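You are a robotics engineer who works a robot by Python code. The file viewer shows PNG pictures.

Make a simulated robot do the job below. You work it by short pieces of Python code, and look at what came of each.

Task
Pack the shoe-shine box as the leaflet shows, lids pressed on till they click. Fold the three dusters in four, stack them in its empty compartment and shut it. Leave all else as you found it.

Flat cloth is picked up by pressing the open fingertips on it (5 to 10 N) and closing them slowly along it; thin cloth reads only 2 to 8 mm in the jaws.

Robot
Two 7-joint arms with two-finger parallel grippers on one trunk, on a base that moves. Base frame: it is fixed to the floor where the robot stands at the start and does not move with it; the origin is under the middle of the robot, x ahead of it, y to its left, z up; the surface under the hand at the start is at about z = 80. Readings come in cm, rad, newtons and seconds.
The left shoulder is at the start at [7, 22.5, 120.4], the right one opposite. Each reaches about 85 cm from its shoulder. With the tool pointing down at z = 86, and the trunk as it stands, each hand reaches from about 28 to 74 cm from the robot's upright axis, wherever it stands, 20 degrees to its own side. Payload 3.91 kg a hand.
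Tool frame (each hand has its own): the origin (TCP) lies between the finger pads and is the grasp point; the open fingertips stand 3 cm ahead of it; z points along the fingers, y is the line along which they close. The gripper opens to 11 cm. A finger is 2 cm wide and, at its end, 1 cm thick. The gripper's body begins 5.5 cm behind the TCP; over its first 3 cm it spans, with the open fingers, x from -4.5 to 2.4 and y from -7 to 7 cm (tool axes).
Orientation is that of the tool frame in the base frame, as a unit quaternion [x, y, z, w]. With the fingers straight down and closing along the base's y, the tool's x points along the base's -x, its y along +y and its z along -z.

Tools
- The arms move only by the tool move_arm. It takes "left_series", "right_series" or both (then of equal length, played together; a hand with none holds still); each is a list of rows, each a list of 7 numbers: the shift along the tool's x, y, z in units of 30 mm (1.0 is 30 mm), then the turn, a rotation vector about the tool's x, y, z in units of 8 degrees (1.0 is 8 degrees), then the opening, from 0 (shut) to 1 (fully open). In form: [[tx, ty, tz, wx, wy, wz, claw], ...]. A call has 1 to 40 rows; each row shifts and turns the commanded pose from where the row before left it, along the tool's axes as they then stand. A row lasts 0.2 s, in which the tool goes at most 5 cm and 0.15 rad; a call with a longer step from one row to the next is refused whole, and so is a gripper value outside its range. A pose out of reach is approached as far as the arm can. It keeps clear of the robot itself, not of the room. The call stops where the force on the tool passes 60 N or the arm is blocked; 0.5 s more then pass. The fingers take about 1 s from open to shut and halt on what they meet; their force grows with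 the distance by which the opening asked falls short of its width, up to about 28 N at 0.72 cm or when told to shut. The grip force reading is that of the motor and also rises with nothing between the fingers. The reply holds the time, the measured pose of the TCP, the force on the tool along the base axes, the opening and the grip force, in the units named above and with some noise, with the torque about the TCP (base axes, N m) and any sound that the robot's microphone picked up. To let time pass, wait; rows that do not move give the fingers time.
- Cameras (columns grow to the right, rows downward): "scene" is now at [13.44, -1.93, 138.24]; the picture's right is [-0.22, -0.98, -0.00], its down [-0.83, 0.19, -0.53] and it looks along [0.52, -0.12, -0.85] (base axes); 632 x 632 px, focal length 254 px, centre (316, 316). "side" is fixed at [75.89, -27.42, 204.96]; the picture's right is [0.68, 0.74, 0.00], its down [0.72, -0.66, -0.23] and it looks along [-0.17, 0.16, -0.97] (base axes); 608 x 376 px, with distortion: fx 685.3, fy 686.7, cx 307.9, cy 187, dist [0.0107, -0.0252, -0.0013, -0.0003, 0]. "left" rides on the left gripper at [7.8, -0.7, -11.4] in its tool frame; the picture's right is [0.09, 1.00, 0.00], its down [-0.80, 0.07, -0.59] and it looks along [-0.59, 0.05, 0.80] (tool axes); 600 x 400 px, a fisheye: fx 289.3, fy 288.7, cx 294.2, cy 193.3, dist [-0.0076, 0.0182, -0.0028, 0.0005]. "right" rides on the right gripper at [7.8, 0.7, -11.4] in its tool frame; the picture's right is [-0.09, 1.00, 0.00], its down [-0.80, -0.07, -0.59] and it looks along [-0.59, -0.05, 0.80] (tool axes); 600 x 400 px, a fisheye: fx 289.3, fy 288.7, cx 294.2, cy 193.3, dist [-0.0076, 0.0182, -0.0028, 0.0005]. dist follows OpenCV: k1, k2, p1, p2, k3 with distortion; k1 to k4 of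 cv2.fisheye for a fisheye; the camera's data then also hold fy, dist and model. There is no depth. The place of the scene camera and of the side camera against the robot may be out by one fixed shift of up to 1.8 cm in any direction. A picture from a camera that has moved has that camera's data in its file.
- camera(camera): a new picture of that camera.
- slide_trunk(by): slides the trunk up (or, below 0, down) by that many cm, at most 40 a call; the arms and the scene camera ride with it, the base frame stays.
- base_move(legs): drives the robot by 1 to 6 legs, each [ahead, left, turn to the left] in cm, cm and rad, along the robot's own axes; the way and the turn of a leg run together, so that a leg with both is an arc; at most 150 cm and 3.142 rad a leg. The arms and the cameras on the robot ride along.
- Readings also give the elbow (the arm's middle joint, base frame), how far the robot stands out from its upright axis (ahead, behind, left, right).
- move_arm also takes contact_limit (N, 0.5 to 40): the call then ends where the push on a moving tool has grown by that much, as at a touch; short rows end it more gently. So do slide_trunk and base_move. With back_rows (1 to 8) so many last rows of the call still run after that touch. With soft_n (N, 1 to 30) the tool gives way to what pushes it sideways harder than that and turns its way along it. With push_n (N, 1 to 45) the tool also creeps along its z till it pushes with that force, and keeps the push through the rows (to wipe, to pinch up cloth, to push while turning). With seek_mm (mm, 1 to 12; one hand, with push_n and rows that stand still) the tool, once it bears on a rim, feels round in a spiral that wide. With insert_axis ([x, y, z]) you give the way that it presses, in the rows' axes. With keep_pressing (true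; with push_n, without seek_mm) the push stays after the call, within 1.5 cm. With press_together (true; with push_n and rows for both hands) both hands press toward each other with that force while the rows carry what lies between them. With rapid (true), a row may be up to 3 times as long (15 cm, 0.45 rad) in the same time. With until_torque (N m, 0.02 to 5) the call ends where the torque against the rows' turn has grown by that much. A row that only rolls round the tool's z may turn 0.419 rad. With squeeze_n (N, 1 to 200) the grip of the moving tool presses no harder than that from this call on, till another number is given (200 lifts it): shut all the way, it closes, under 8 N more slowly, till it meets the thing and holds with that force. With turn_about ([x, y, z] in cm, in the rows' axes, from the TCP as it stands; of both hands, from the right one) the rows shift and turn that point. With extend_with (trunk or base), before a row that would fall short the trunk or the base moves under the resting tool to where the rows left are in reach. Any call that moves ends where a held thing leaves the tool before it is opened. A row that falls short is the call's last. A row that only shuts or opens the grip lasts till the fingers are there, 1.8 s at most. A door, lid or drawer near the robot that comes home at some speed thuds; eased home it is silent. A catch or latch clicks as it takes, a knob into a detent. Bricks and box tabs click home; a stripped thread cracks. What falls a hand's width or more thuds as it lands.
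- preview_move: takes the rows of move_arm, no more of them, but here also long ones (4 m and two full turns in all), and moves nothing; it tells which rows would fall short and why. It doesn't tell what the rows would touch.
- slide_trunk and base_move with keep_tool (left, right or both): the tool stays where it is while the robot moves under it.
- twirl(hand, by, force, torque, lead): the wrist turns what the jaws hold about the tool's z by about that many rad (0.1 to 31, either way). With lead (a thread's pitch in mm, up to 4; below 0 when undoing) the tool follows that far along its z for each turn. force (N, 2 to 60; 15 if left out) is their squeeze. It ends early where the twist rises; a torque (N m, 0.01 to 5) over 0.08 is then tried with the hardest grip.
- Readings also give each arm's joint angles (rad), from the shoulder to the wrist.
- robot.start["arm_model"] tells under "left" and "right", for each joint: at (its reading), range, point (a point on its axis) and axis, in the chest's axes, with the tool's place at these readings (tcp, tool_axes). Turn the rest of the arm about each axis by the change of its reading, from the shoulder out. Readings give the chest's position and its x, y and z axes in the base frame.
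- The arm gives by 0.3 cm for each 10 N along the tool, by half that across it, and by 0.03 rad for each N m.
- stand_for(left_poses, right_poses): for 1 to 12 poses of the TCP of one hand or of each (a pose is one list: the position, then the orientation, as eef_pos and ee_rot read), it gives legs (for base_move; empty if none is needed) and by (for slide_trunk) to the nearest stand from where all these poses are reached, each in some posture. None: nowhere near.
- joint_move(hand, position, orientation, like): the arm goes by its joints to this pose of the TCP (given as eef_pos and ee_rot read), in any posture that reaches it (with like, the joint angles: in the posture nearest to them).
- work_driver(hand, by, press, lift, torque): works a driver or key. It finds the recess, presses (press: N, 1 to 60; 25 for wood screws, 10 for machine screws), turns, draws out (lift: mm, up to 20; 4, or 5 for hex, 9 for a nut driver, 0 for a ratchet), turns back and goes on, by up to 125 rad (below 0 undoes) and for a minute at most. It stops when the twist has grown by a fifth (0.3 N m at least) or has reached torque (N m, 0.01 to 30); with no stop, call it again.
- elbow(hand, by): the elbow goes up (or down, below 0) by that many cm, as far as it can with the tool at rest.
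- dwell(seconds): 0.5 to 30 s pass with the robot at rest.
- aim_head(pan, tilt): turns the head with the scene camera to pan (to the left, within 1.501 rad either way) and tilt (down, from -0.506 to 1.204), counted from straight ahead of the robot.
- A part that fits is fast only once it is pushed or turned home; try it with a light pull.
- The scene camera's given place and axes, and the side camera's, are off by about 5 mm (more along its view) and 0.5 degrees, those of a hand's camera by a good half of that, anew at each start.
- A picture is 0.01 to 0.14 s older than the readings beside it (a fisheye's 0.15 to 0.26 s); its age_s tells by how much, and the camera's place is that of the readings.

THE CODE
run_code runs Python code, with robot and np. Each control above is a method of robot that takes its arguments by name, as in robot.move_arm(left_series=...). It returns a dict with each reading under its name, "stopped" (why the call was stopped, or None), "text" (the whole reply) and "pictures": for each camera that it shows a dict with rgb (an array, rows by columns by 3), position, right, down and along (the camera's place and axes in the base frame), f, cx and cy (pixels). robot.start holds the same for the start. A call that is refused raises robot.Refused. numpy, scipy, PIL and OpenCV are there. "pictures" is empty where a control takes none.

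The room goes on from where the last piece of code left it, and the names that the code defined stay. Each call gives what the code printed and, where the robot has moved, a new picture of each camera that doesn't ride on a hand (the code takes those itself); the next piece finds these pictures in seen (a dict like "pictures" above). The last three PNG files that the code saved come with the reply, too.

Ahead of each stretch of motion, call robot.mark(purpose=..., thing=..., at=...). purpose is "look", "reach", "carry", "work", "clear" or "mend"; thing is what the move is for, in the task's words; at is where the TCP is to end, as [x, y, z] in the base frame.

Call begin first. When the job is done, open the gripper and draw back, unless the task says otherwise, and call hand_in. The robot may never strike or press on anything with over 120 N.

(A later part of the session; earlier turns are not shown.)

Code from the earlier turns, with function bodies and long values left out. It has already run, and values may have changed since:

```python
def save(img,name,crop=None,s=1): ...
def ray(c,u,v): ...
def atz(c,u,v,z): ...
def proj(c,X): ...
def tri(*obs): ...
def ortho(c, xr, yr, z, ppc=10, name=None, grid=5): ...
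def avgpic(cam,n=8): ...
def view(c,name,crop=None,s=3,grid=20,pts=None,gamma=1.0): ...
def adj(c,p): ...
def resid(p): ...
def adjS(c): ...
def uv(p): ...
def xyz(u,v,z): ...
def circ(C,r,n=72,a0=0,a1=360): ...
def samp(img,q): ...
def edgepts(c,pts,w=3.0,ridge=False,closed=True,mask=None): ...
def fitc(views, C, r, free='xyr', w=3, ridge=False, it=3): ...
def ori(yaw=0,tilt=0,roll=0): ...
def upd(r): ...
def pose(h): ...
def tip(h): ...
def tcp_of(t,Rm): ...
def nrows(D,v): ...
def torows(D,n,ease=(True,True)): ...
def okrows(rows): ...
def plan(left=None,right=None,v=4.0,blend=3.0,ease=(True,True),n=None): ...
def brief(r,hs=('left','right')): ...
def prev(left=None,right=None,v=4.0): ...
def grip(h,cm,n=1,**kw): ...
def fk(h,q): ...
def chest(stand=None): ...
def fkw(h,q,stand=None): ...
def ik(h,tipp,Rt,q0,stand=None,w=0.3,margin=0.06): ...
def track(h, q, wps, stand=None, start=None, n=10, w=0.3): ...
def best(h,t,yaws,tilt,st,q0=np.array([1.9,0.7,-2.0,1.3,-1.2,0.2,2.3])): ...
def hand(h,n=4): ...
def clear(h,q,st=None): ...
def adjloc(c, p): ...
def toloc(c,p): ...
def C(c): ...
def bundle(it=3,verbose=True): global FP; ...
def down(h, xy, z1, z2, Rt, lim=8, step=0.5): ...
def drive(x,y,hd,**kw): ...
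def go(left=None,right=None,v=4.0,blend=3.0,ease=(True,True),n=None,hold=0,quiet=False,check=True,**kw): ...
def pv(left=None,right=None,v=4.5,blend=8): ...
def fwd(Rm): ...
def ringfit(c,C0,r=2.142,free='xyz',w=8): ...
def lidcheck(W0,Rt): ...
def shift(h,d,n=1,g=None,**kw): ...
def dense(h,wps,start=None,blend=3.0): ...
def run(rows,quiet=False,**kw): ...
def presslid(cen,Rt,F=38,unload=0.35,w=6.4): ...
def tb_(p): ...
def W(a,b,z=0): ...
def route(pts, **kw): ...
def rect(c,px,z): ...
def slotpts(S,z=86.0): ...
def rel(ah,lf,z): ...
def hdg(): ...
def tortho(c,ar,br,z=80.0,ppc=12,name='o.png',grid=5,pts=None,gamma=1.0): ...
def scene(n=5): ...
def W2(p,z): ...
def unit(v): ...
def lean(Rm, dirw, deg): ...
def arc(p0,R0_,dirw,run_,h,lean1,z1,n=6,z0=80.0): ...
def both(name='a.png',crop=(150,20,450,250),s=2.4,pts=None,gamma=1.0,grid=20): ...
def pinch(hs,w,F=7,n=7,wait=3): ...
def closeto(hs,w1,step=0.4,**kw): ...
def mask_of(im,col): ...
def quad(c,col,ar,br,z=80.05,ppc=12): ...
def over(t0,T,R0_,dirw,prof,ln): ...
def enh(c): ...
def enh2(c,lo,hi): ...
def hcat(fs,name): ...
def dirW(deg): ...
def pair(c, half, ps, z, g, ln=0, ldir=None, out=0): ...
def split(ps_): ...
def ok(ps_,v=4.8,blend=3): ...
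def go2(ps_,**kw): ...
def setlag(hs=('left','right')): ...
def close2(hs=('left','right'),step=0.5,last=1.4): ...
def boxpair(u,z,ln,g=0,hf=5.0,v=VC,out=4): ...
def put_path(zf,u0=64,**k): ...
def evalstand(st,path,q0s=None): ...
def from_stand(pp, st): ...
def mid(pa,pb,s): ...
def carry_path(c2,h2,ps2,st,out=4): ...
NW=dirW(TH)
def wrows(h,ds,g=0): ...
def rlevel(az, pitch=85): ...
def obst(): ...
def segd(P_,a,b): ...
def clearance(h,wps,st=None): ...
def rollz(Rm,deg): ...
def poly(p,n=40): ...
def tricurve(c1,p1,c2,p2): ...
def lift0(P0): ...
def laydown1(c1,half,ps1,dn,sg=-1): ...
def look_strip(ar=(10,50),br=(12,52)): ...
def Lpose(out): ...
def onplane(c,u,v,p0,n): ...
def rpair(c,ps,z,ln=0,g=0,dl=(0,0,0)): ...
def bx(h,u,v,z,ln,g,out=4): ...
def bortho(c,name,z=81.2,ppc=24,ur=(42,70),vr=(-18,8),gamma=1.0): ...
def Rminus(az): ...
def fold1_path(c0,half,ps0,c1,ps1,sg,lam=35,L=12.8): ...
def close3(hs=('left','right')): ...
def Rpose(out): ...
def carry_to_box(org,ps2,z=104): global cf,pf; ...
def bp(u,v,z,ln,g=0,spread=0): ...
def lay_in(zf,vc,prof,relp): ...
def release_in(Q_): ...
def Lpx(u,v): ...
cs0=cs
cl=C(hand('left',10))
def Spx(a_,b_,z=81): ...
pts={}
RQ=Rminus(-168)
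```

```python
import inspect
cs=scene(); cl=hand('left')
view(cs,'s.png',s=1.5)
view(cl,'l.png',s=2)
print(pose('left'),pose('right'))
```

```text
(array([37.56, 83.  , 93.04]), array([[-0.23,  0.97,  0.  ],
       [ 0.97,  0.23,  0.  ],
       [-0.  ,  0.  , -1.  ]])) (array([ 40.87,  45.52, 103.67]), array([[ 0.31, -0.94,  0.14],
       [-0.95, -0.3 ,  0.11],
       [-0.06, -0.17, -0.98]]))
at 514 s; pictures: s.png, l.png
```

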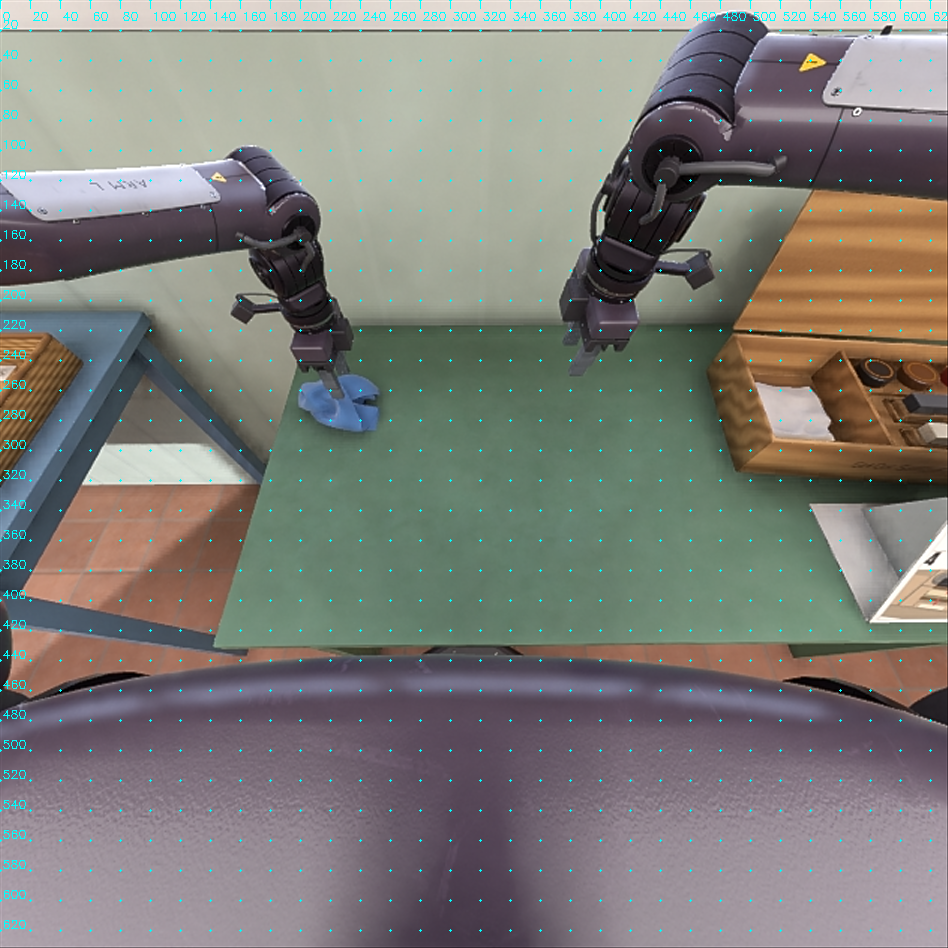

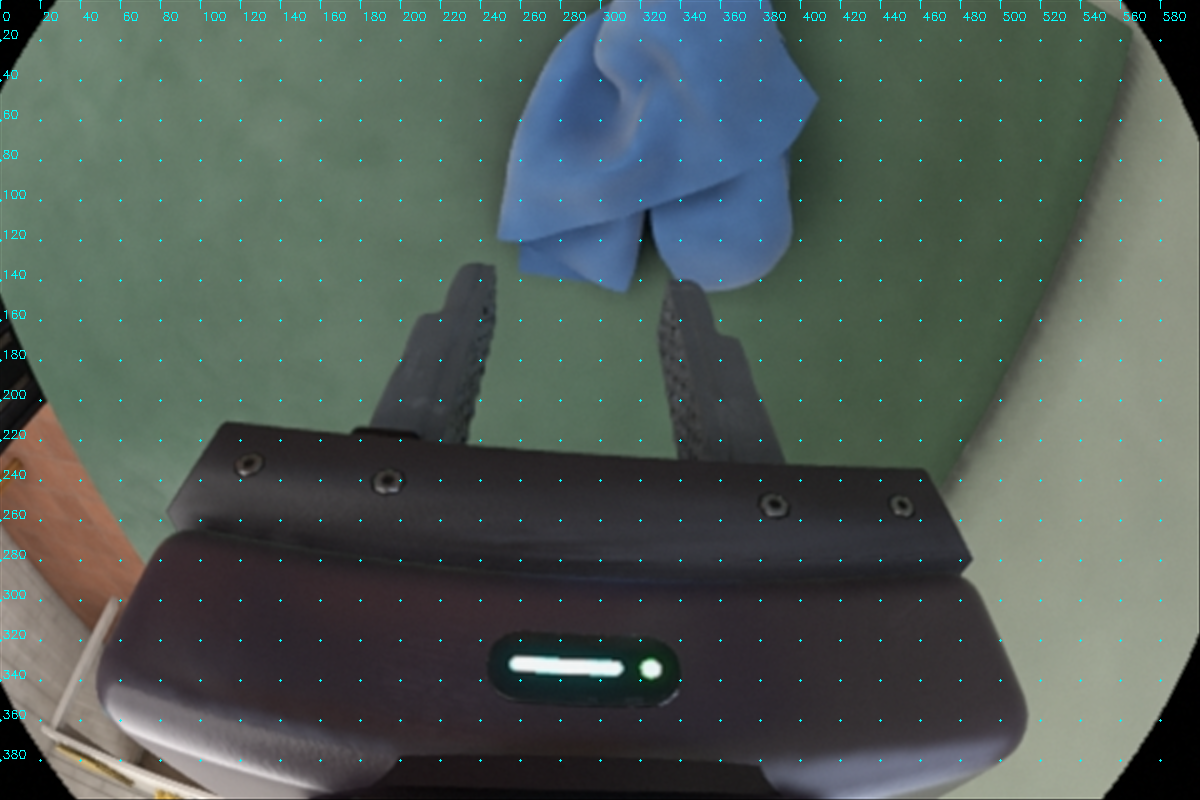

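```python
cl0=C(cl)
RQ=Rminus(-168)
robot.mark(purpose='reach',thing='blue duster',at=[float(x) for x in W(46.8,77.7,87)])
r=go(left=[(W(44,75.5,90),Rminus(-135),5.4),(W(46.8,77.7,88.5),RQ,5.4)])
cl1=C(hand('left'))
view(cl1,'l.png',crop=(150,0,450,250),s=4,pts=[W(47.7,77.9,84.85),W(36.5,70.2,81.9),W(37.4,68.15,80.1)])
print(tb_(tip('left')))
```

```text
left tip [42.86 90.21 88.47] z [-0.  0. -1.] F [0.3, -1.0, 1.4] M [0.25, 0.18, -0.12] w 5.36 g 0.1 elb [13.7, 84.2, 124.3]
t 517.6 stopped None ["left joints allow a turn about the tool's z of: [2.269, -4.189]"]
[46.83 77.72 88.47]
at 518 s; pictures: scene, side, l.png
```

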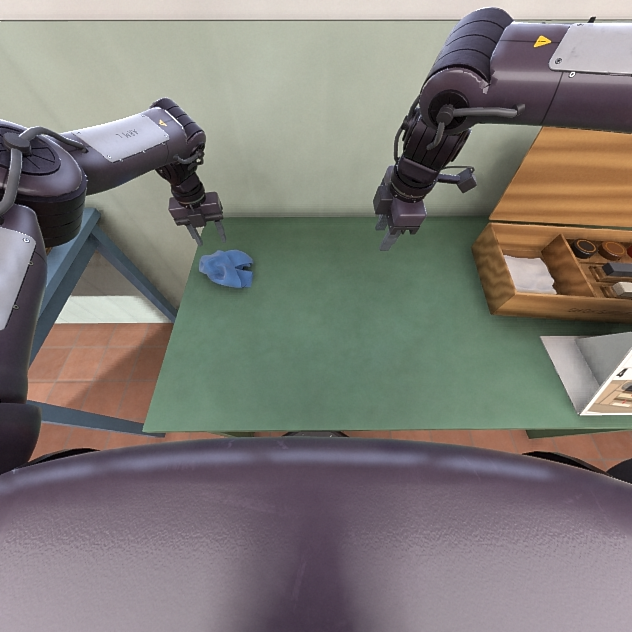

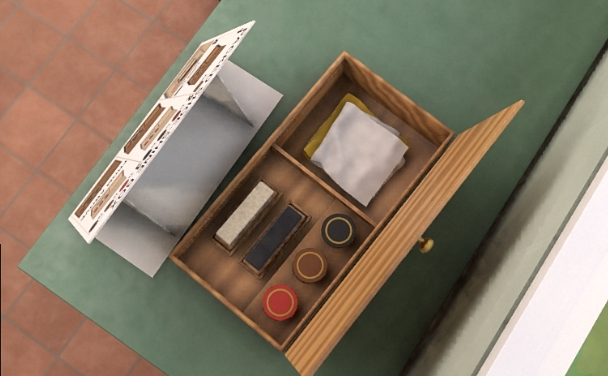

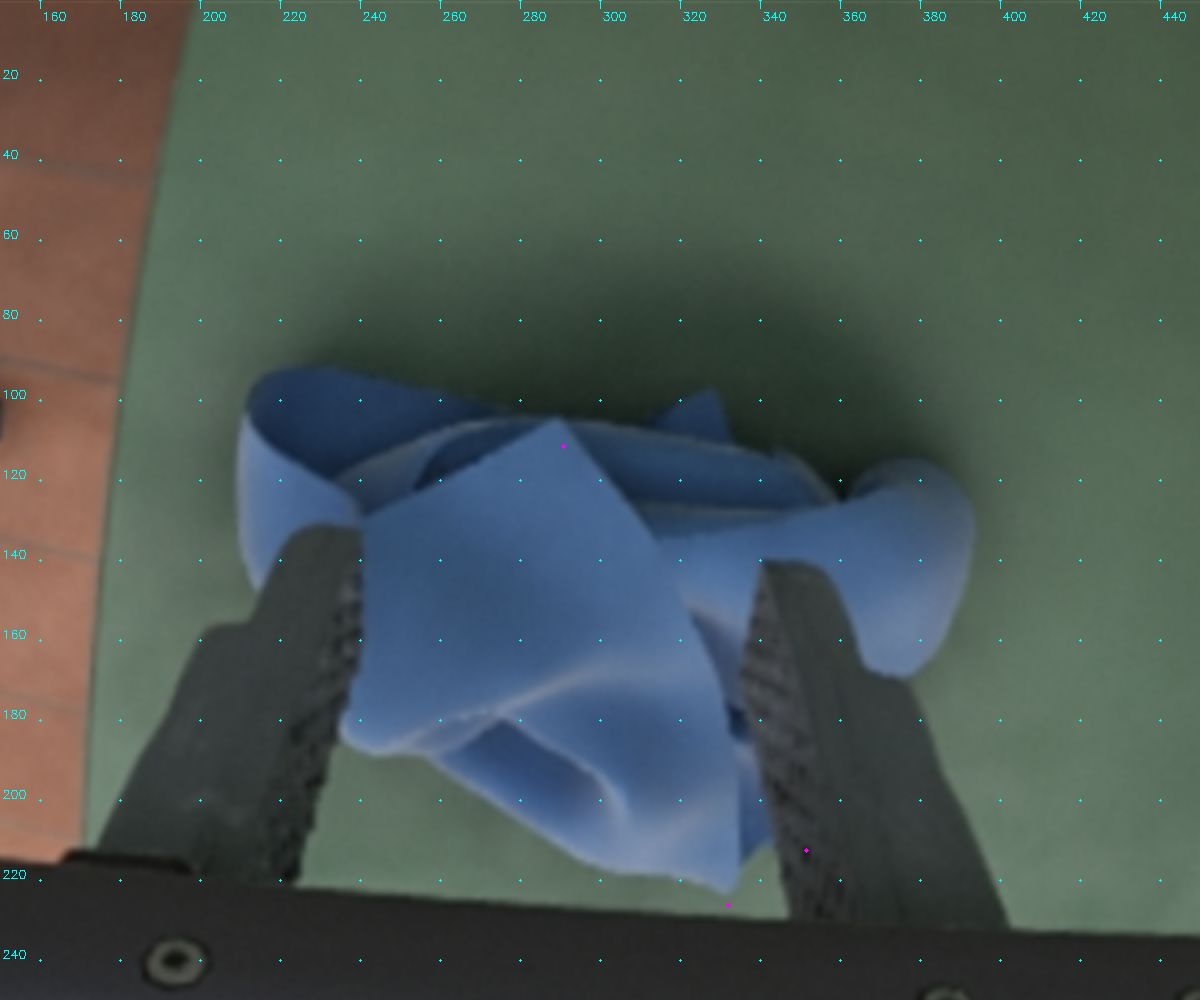

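```python
X,res=tri((cl0,408.3,49.3),(cl1,289.5,104.5)); print('Q',tb_(X),res)
X,res=tri((cl0,249,119),(cl1,332,223)); print('P',tb_(X),res)
view(cl0,'l0.png',crop=(230,0,430,160),s=5,gamma=0.8)
view(cl1,'l1.png',crop=(200,80,400,240),s=5,gamma=0.8)
```

```text
Q [47.86 77.94 84.01] [0.1 0.1]
P [36.59 70.15 81.53] [0.06 0.06]
at 518 s; pictures: l0.png, l1.png
```

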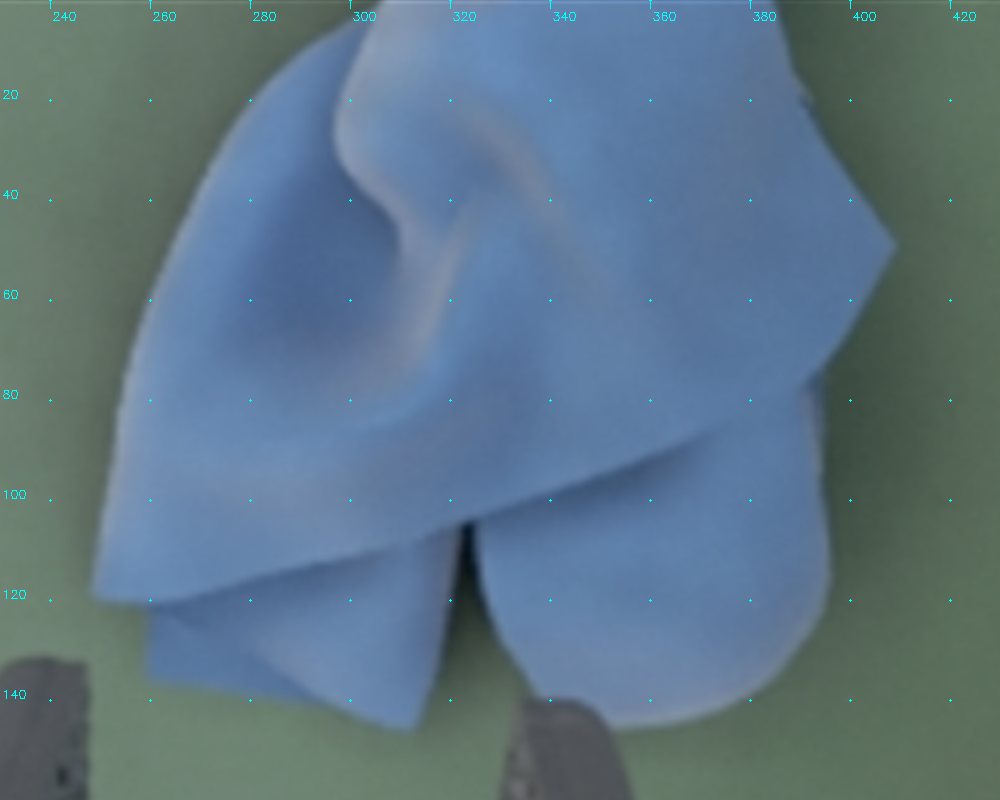

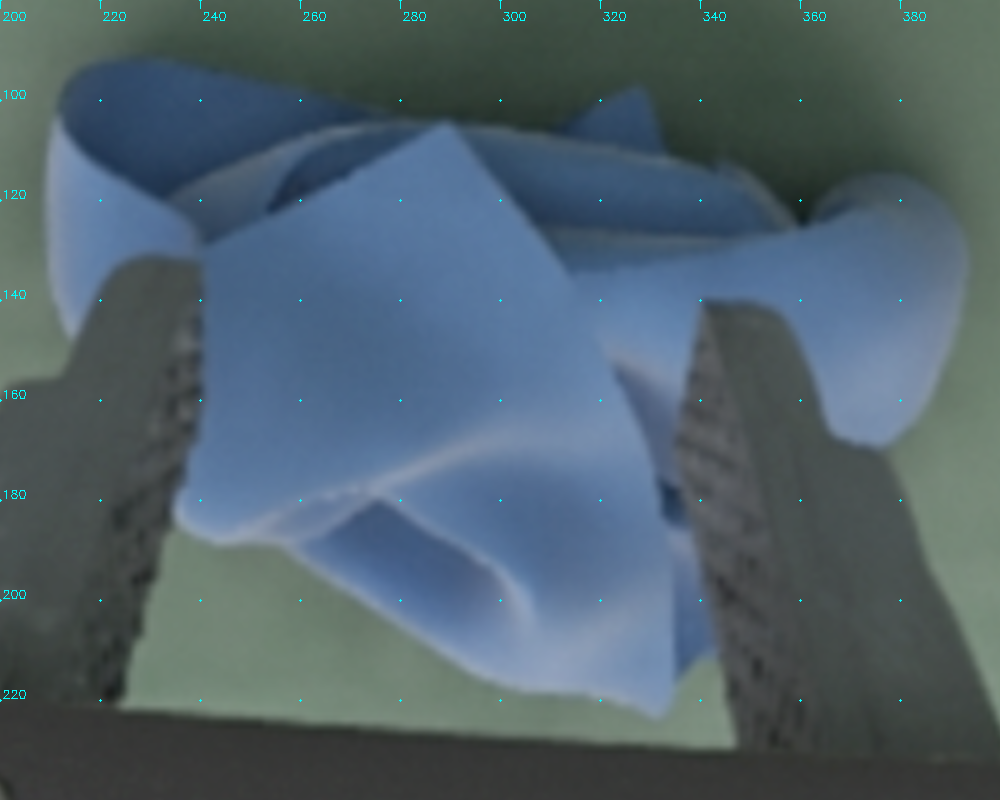

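```python
print('right edge'); e1=tricurve(cl0,[(404,57),(400,64),(391,77),(370,86.5),(345,96),(322,104)],cl1,[(289.5,104.5),(300,118),(311,130),(318,142),(325,160),(331,177),(333,200),(333,222)])
print('left edge'); e2_=tricurve(cl0,[(404,42),(400,35),(391,21),(388,12),(384,0)],cl1,[(289.5,104.5),(270,114.5),(253,122.5),(240,129),(225,137)])
print('lobe edge'); e3=tricurve(cl0,[(393,80),(394,95),(395,115)],cl1,[(385,118),(370,122),(340,130),(312,134),(290,136)])
cs=scene(); view(cs,'s.png',crop=(170,200,280,310),s=8)
```

```text
right edge
[47.4 77.3 84.6] [0. 0.]
[47.2 76.7 84.8] [0.01 0.01]
[46.5 75.8 85.2] [0.01 0.01]
[45.3 74.8 84.9] [0.01 0.01]
[43.8 73.6 84.3] [0.01 0.01]
[42.2 72.8 84.2] [0.01 0.01]
left edge
[47.5 78.3 83.8] [0. 0.]
[47.1 78.7 83.9] [0. 0.]
[46.3 79.6 83.8] [0.01 0.01]
[45.8 80.2 84.2] [0.01 0.01]
[45.3 80.9 84.6] [0.01 0.01]
lobe edge
[46.8 75.5 84.9] [0.01 0.01]
[47.3 74.3 84.6] [0. 0.]
[48.1 72.5 83.7] [0.01 0.01]
at 518 s; pictures: s.png
```

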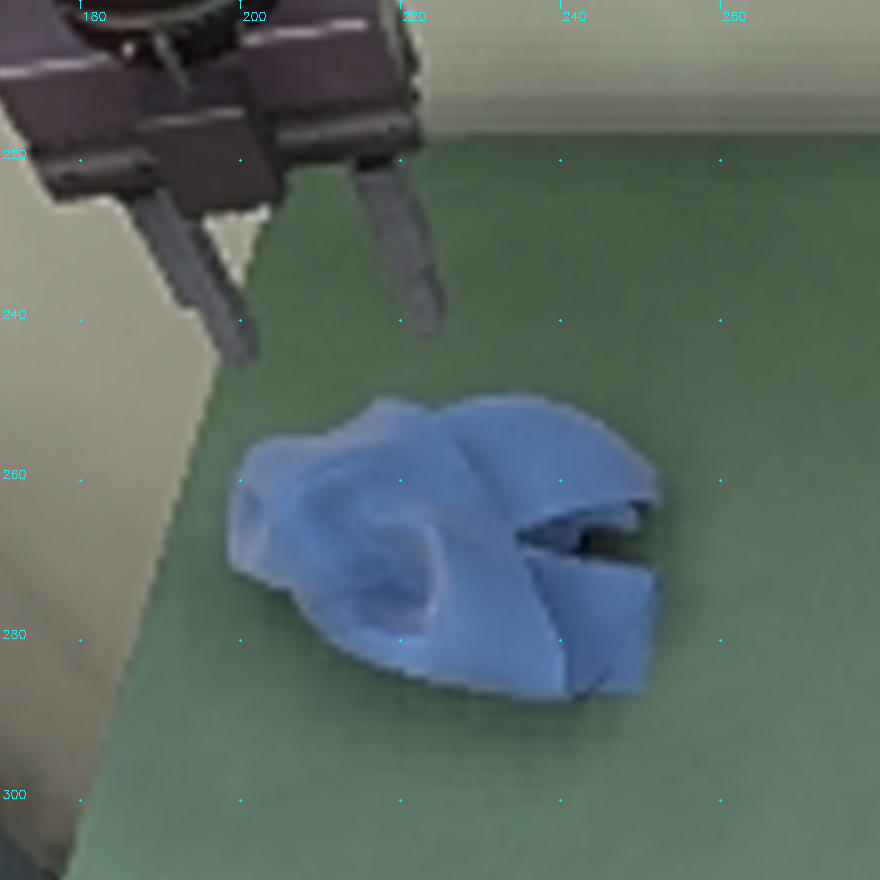

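```python
robot.mark(purpose='reach',thing='blue duster',at=[float(x) for x in W(47.1,77.87,86.1)])
r=go(left=[(W(47.55,77.95,85.8),RQ,4.3),(W(47.5,77.95,83.4),RQ,4.3),(W(47.05,77.87,83.05),RQ,4.3)],v=1.6,blend=0.6)
cl2=C(hand('left'))
view(cl2,'l.png',crop=(190,50,410,240),s=5,gamma=0.8)
print(tb_(tip('left')))
```

```text
left tip [43.01 90.38 83.03] z [-0. -0. -1.] F [0.4, -1.8, 1.1] M [0.31, 0.15, 0.08] w 4.35 g 0.1 elb [14.5, 82.6, 120.3]
t 519.2 stopped None ["left joints allow a turn about the tool's z of: [2.269, -4.014]"]
[47.02 77.85 83.03]
at 519 s; pictures: scene, side, l.png
```

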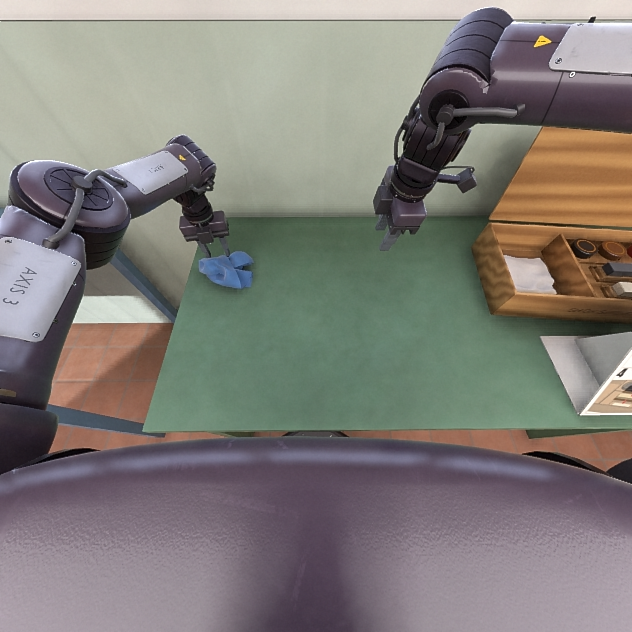

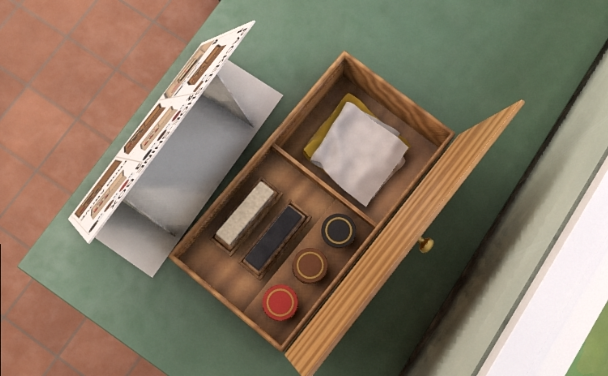

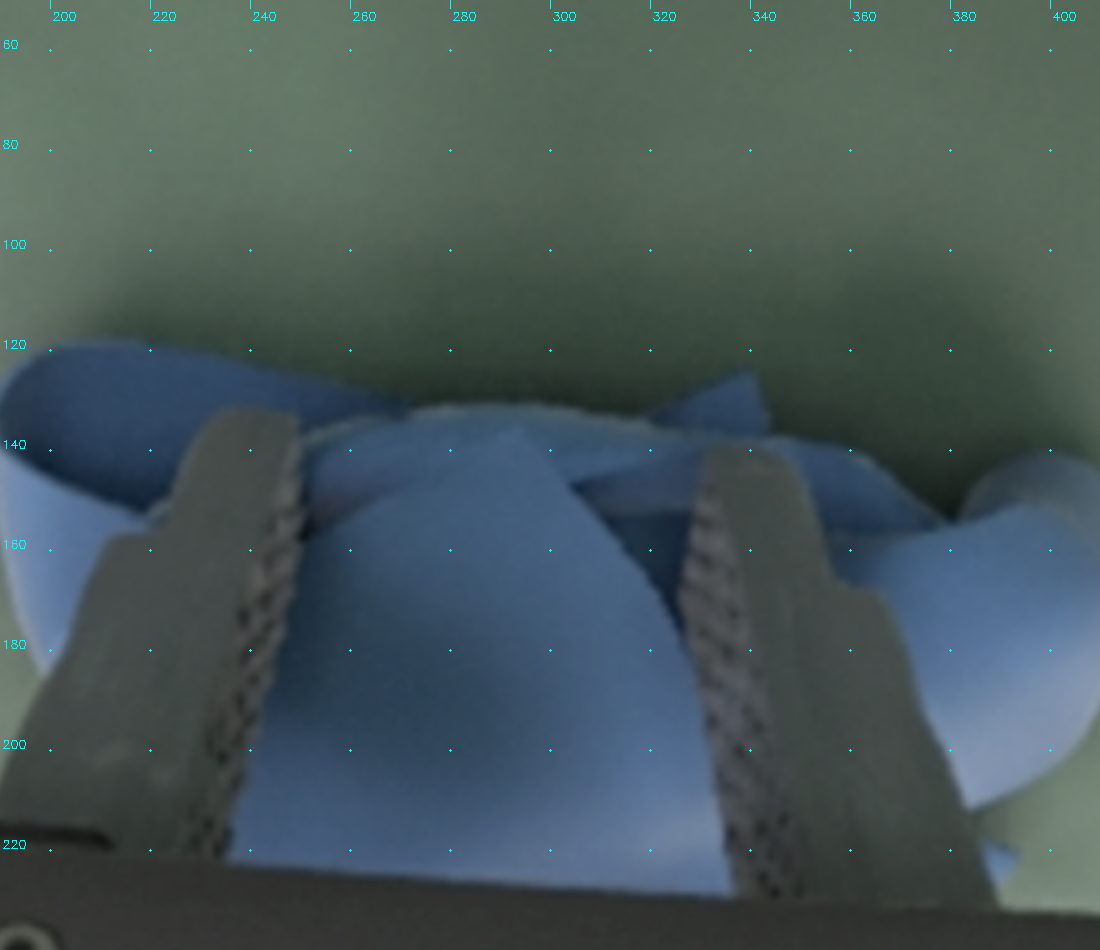

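```python
p,Rm=pose('left'); t=tip('left')
pts=[t+Rm@np.array([x,y,z]) for x in(-1,1) for y in(-2.17,2.17) for z in (0,-1,-2)]
view(cl2,'l.png',crop=(220,110,380,230),s=7,gamma=0.7,pts=pts+[W(47.86,77.94,84.01)])
for z in (82.5,83,83.5,84): print(z,tb_(atz(cl2,293,136,z)), tb_(atz(cl2,251,158,z)), tb_(atz(cl2,326,175,z+1)))
cs=scene(); view(cs,'s.png',crop=(185,225,265,295),s=11,gamma=0.8)
```

```text
82.5 [47.63 77.78 82.5 ] [45.55 79.74 82.5 ] [46.29 75.41 83.5 ]
83 [47.86 77.85 83.  ] [45.85 79.74 83.  ] [46.59 75.57 84.  ]
83.5 [48.09 77.91 83.5 ] [46.16 79.74 83.5 ] [46.88 75.73 84.5 ]
84 [48.32 77.98 84.  ] [46.46 79.74 84.  ] [47.18 75.89 85.  ]
at 519 s; pictures: l.png, s.png
```

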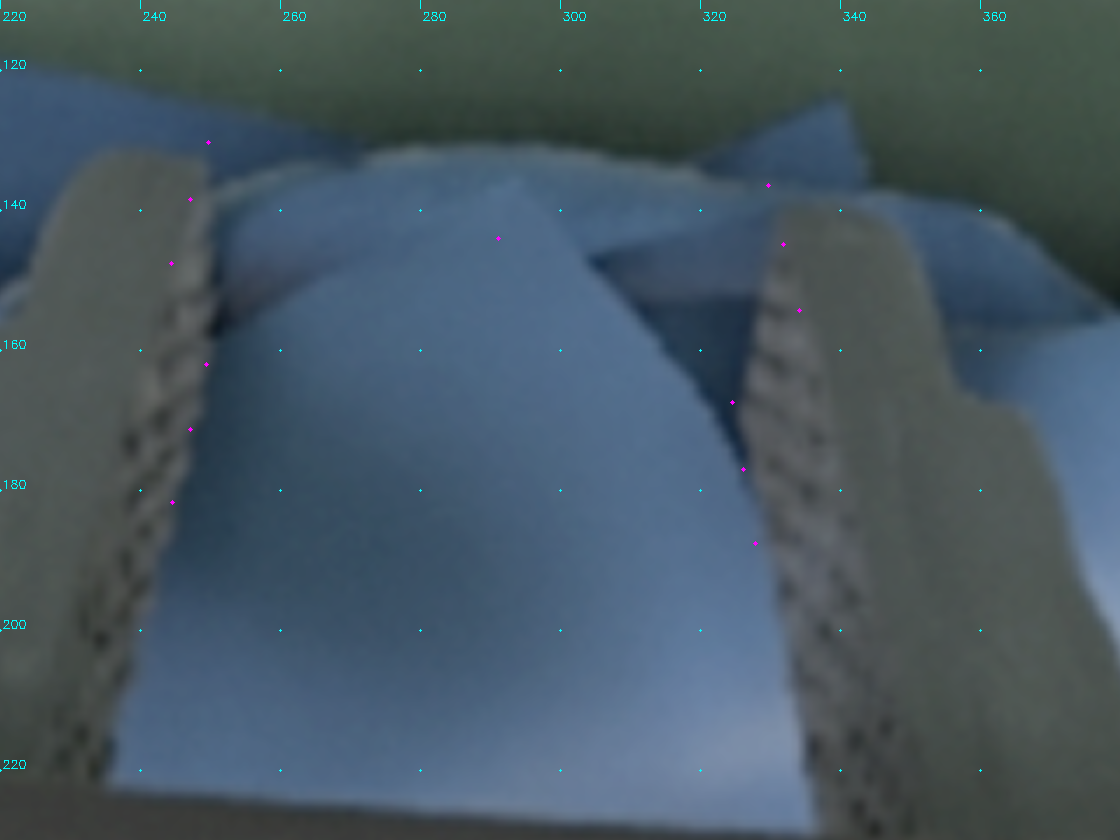

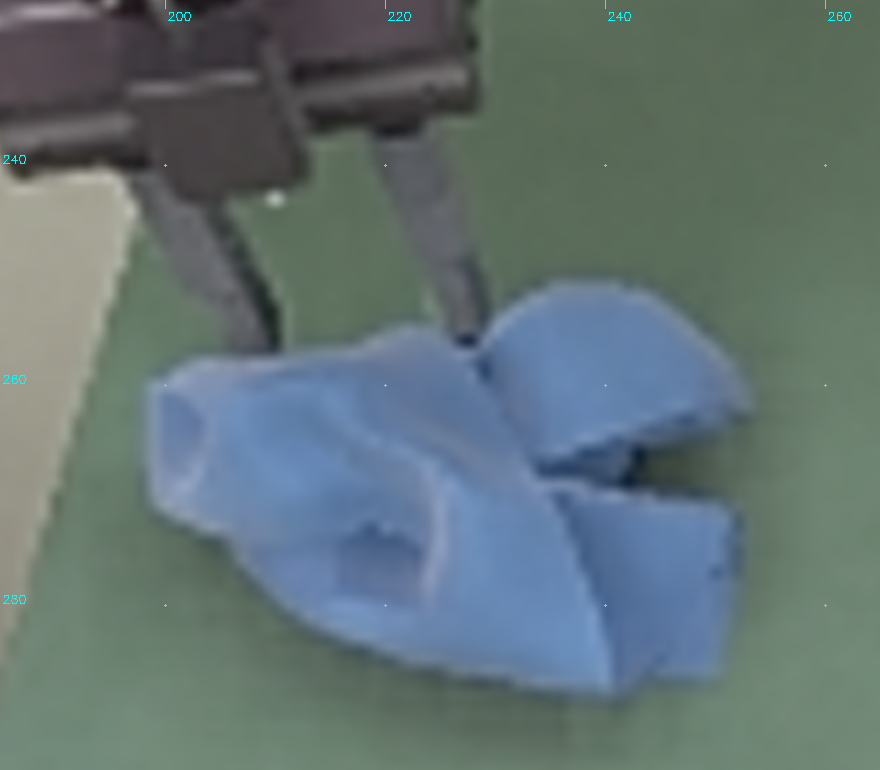

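```python
robot.mark(purpose='reach',thing='blue duster',at=[float(x) for x in W(46.9,77.85,85.4)])
r=go(left=[(W(46.95,77.85,82.45),RQ,4.2),(W(46.9,77.85,82.4),RQ,1.7)],n=7,blend=0.2)
cl3=C(hand('left'))
view(cl3,'l.png',crop=(220,100,380,230),s=7,gamma=0.7)
print(tb_(tip('left')))
```

```text
left tip [42.89 90.36 82.36] z [-0. -0. -1.] F [-2.0, -0.6, 1.7] M [0.1, -0.23, 0.03] w 1.55 g 0.4 elb [14.4, 82.7, 120.0]
t 521.2 stopped None ["left joints allow a turn about the tool's z of: [2.269, -4.014]"]
[46.9  77.86 82.36]
at 521 s; pictures: scene, side, l.png
```

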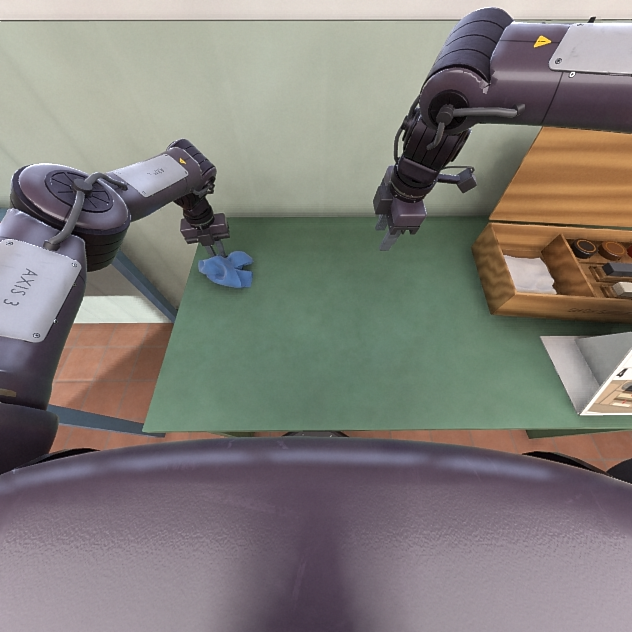

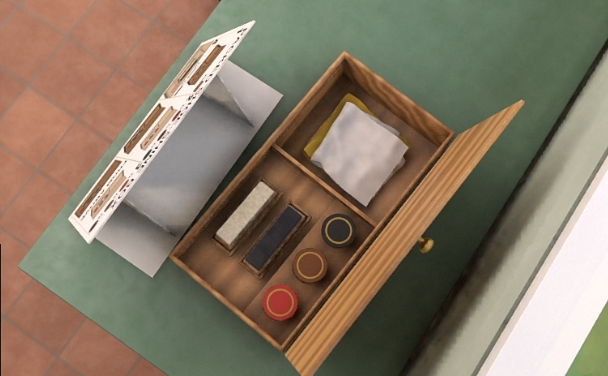

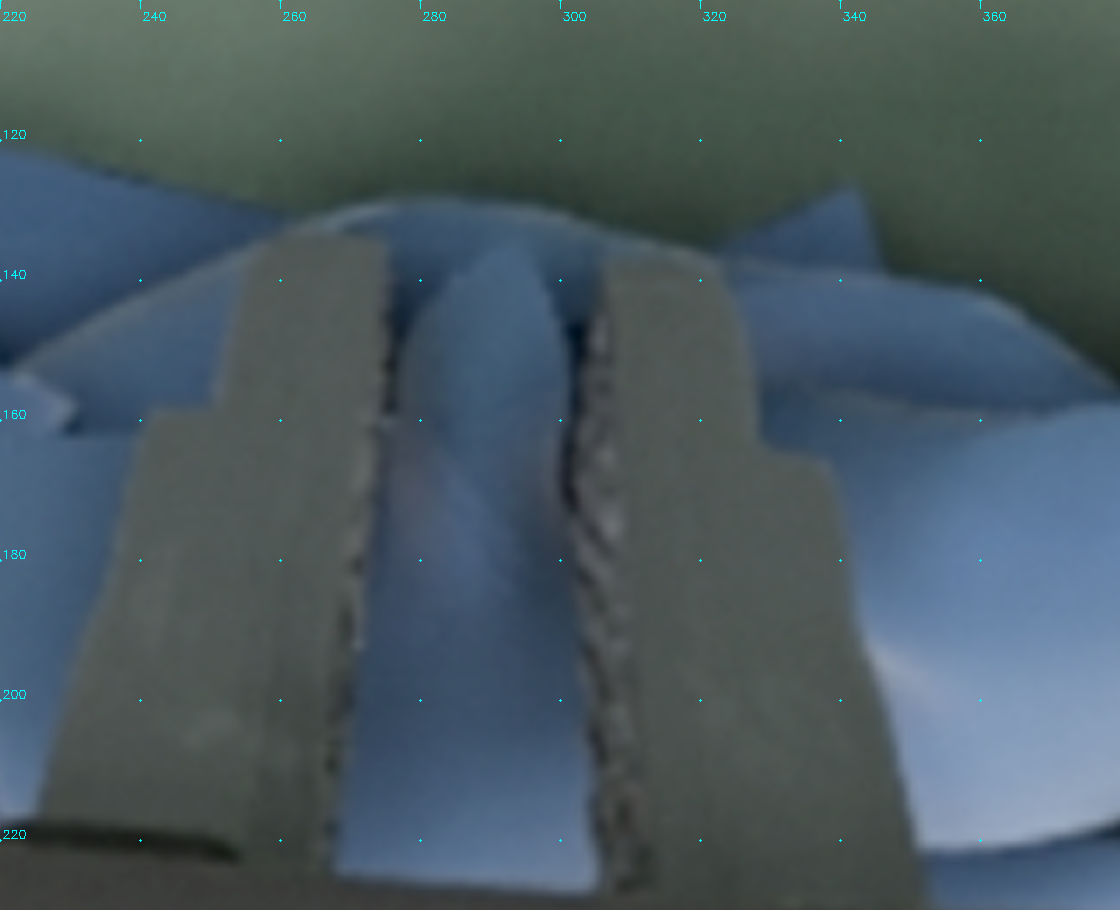

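```python
r=run({'left_series':[[0]*7]})
robot.mark(purpose='work',thing='blue duster',at=[float(x) for x in W(43,79,100)])
r=go(left=[(W(46.8,77.9,84.5),RQ,0),(W(45.5,78.3,90),Rminus(-155),0),(W(43,79,97.5),Rminus(-130),0)],v=2.6,blend=2)
cs=scene(); view(cs,'s.png',crop=(150,170,300,320),s=6,gamma=0.8)
cl4=C(hand('left')); view(cl4,'l.png',crop=(150,20,450,250),s=3.5,gamma=0.8)
cr4=C(hand('right')); view(cr4,'r.png',s=2,gamma=0.8)
```

```text
left tip [42.87 90.3  82.38] z [-0. -0. -1.] F [0.2, -0.7, 0.1] M [0.08, 0.06, -0.06] w 0.24 g 27.9 elb [14.4, 82.9, 120.1]
t 522.7 stopped None ["left joints allow a turn about the tool's z of: [2.269, -4.014]"]
left tip [38.83 90.51 97.51] z [ 0.  0. -1.] F [0.8, -0.4, 3.3] M [0.09, 0.36, -0.12] w 0.24 g 28.4 elb [9.1, 89.4, 130.4]
t 526.0 stopped None ["left joints allow a turn about the tool's z of: [2.967, -3.142]"]
at 526 s; pictures: scene, side, s.png, l.png, r.png
```

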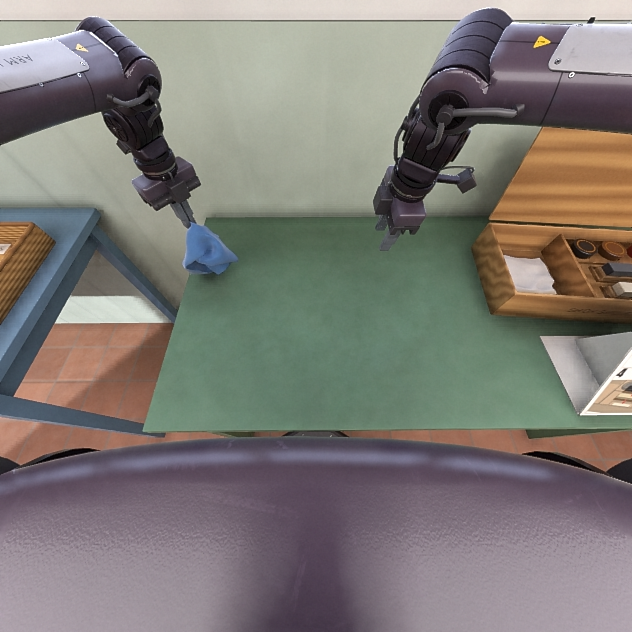

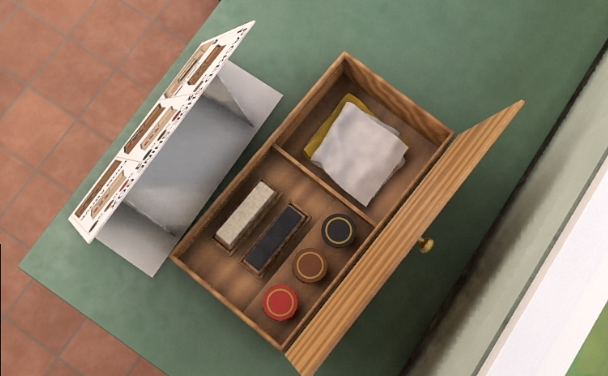

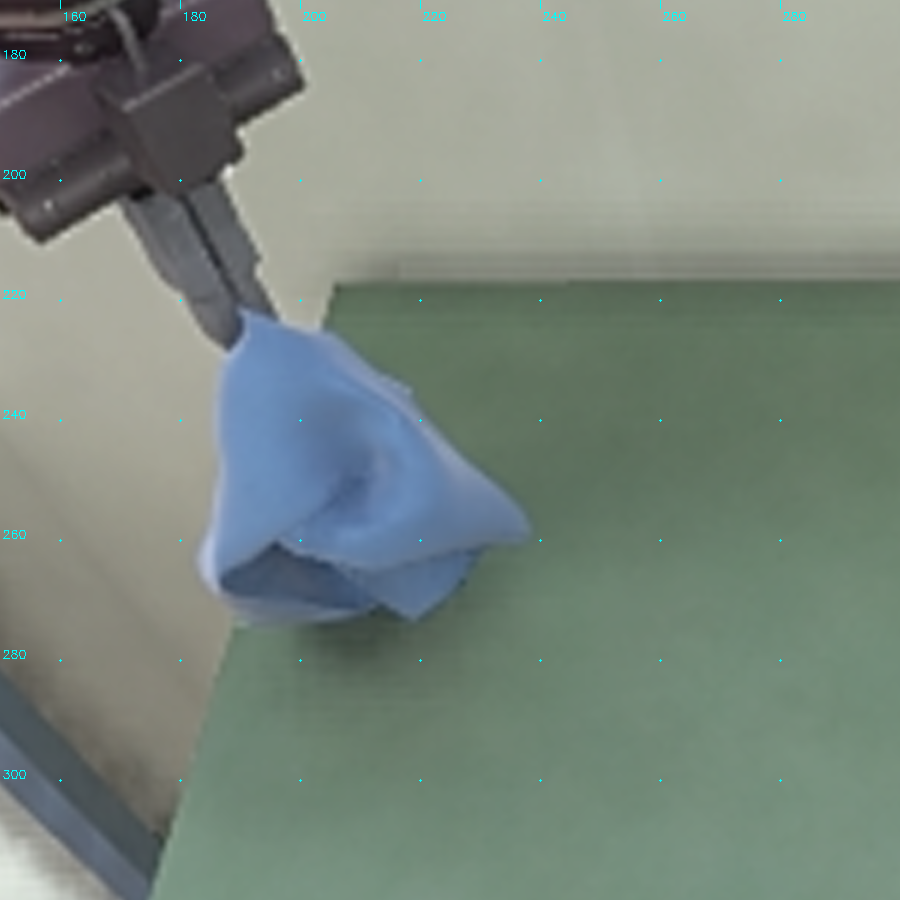

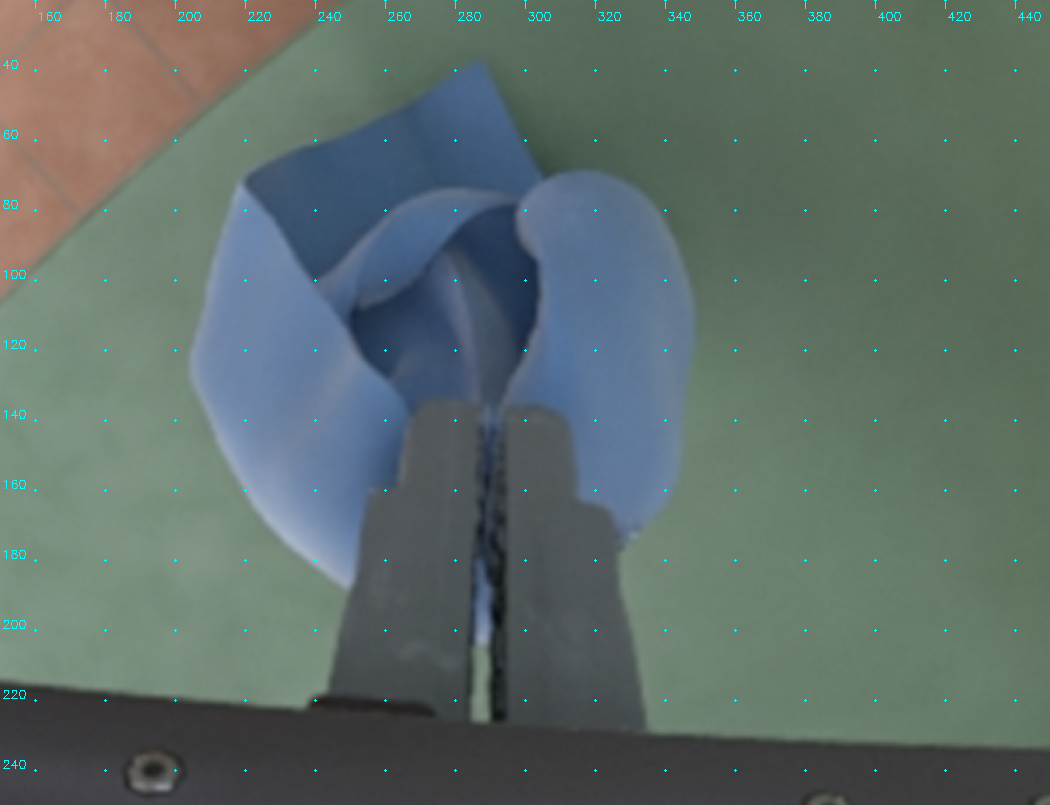

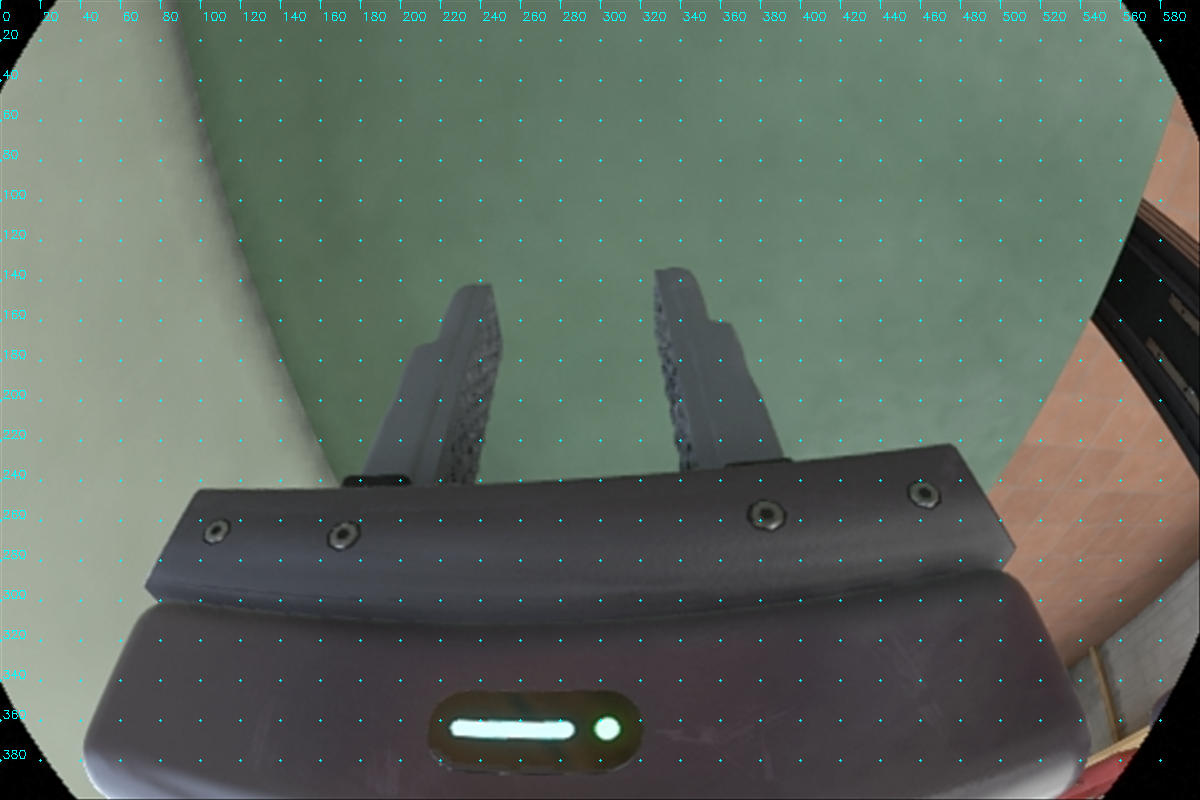

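```python
import linecache
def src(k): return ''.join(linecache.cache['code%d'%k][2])
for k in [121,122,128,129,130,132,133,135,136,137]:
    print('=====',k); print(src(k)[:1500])
```

```text
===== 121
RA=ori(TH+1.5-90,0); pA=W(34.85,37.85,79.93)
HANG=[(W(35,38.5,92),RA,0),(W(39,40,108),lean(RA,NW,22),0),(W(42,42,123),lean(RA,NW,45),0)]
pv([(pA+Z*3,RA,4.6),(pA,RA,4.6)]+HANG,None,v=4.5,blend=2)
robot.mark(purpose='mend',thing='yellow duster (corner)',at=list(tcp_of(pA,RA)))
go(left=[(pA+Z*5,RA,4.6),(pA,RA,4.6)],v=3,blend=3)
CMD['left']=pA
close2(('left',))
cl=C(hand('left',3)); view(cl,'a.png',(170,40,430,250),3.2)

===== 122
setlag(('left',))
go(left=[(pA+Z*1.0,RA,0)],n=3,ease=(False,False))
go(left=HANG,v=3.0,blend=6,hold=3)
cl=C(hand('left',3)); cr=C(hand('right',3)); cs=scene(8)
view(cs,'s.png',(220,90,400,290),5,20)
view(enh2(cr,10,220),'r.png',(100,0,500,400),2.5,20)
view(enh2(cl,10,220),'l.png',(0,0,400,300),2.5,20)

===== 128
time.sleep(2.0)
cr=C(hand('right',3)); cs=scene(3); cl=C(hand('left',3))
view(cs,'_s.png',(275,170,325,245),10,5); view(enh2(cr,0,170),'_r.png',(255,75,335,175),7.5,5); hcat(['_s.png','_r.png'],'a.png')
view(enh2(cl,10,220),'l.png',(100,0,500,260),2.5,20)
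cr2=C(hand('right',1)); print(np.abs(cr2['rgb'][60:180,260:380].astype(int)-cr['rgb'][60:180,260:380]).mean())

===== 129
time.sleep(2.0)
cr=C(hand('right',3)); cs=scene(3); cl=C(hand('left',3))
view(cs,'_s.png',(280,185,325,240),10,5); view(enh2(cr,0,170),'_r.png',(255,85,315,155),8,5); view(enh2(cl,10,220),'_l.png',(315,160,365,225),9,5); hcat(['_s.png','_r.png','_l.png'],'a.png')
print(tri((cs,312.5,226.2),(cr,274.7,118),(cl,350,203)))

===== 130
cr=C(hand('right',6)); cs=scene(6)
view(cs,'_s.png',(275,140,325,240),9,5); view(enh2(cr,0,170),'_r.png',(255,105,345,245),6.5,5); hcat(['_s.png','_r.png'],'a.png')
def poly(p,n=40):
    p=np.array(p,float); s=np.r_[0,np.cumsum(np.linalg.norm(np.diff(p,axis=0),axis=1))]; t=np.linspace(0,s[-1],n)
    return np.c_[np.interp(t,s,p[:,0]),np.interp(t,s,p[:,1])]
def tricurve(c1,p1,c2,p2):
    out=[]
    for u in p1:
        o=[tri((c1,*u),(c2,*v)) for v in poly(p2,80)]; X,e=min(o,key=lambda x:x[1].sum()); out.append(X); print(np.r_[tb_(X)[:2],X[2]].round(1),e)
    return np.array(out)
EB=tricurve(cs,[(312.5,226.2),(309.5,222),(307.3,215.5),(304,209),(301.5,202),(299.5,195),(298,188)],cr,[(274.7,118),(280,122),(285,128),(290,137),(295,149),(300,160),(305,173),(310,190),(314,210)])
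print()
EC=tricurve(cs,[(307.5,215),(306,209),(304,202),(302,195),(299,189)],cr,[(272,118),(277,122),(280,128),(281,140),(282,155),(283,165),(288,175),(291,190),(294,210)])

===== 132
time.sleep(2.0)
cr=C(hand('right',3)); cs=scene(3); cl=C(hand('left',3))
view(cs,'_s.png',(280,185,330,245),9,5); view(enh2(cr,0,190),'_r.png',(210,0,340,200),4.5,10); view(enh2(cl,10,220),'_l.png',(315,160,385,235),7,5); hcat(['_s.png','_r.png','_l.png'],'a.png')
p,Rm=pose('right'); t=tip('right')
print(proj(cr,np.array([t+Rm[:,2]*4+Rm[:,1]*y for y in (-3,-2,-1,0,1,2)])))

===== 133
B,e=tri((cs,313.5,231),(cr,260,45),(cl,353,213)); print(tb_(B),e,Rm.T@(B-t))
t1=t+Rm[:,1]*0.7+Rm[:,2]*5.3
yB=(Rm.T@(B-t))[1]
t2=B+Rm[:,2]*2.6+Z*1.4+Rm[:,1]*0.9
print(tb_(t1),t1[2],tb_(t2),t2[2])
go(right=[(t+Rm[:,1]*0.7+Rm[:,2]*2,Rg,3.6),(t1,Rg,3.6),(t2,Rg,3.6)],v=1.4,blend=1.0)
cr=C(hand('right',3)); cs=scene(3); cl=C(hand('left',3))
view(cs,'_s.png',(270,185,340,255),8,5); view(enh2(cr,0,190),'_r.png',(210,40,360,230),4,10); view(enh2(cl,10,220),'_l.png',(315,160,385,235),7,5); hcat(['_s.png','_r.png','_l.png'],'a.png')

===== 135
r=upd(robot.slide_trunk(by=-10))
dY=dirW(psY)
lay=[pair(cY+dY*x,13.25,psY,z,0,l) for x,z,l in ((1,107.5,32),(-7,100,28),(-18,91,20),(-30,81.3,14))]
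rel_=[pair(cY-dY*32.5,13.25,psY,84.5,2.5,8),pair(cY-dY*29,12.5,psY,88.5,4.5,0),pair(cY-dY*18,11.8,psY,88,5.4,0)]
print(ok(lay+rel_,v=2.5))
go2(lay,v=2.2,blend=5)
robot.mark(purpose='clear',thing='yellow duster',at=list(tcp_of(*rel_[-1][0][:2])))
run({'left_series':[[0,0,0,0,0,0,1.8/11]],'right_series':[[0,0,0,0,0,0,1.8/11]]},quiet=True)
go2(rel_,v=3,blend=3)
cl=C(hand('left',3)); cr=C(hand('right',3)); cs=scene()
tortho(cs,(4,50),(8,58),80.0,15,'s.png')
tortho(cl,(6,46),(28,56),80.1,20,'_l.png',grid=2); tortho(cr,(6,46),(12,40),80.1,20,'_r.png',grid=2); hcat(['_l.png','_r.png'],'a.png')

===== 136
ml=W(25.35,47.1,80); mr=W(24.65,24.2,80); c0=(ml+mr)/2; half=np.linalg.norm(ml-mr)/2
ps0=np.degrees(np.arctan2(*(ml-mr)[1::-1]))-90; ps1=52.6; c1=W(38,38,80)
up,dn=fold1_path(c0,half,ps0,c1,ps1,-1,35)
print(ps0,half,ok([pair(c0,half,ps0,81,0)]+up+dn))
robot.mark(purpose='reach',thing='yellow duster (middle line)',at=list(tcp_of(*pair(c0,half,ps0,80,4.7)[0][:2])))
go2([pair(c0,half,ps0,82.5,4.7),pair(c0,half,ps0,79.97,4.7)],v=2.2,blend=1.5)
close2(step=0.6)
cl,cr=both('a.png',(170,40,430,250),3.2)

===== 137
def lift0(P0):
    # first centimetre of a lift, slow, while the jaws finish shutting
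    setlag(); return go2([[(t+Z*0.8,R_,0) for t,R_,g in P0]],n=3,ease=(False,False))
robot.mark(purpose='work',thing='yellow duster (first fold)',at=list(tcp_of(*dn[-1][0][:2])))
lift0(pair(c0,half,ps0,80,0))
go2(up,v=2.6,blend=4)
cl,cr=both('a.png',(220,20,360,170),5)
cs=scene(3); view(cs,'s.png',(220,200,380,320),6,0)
at 526 s; pictures: none, as the robot has not moved
```

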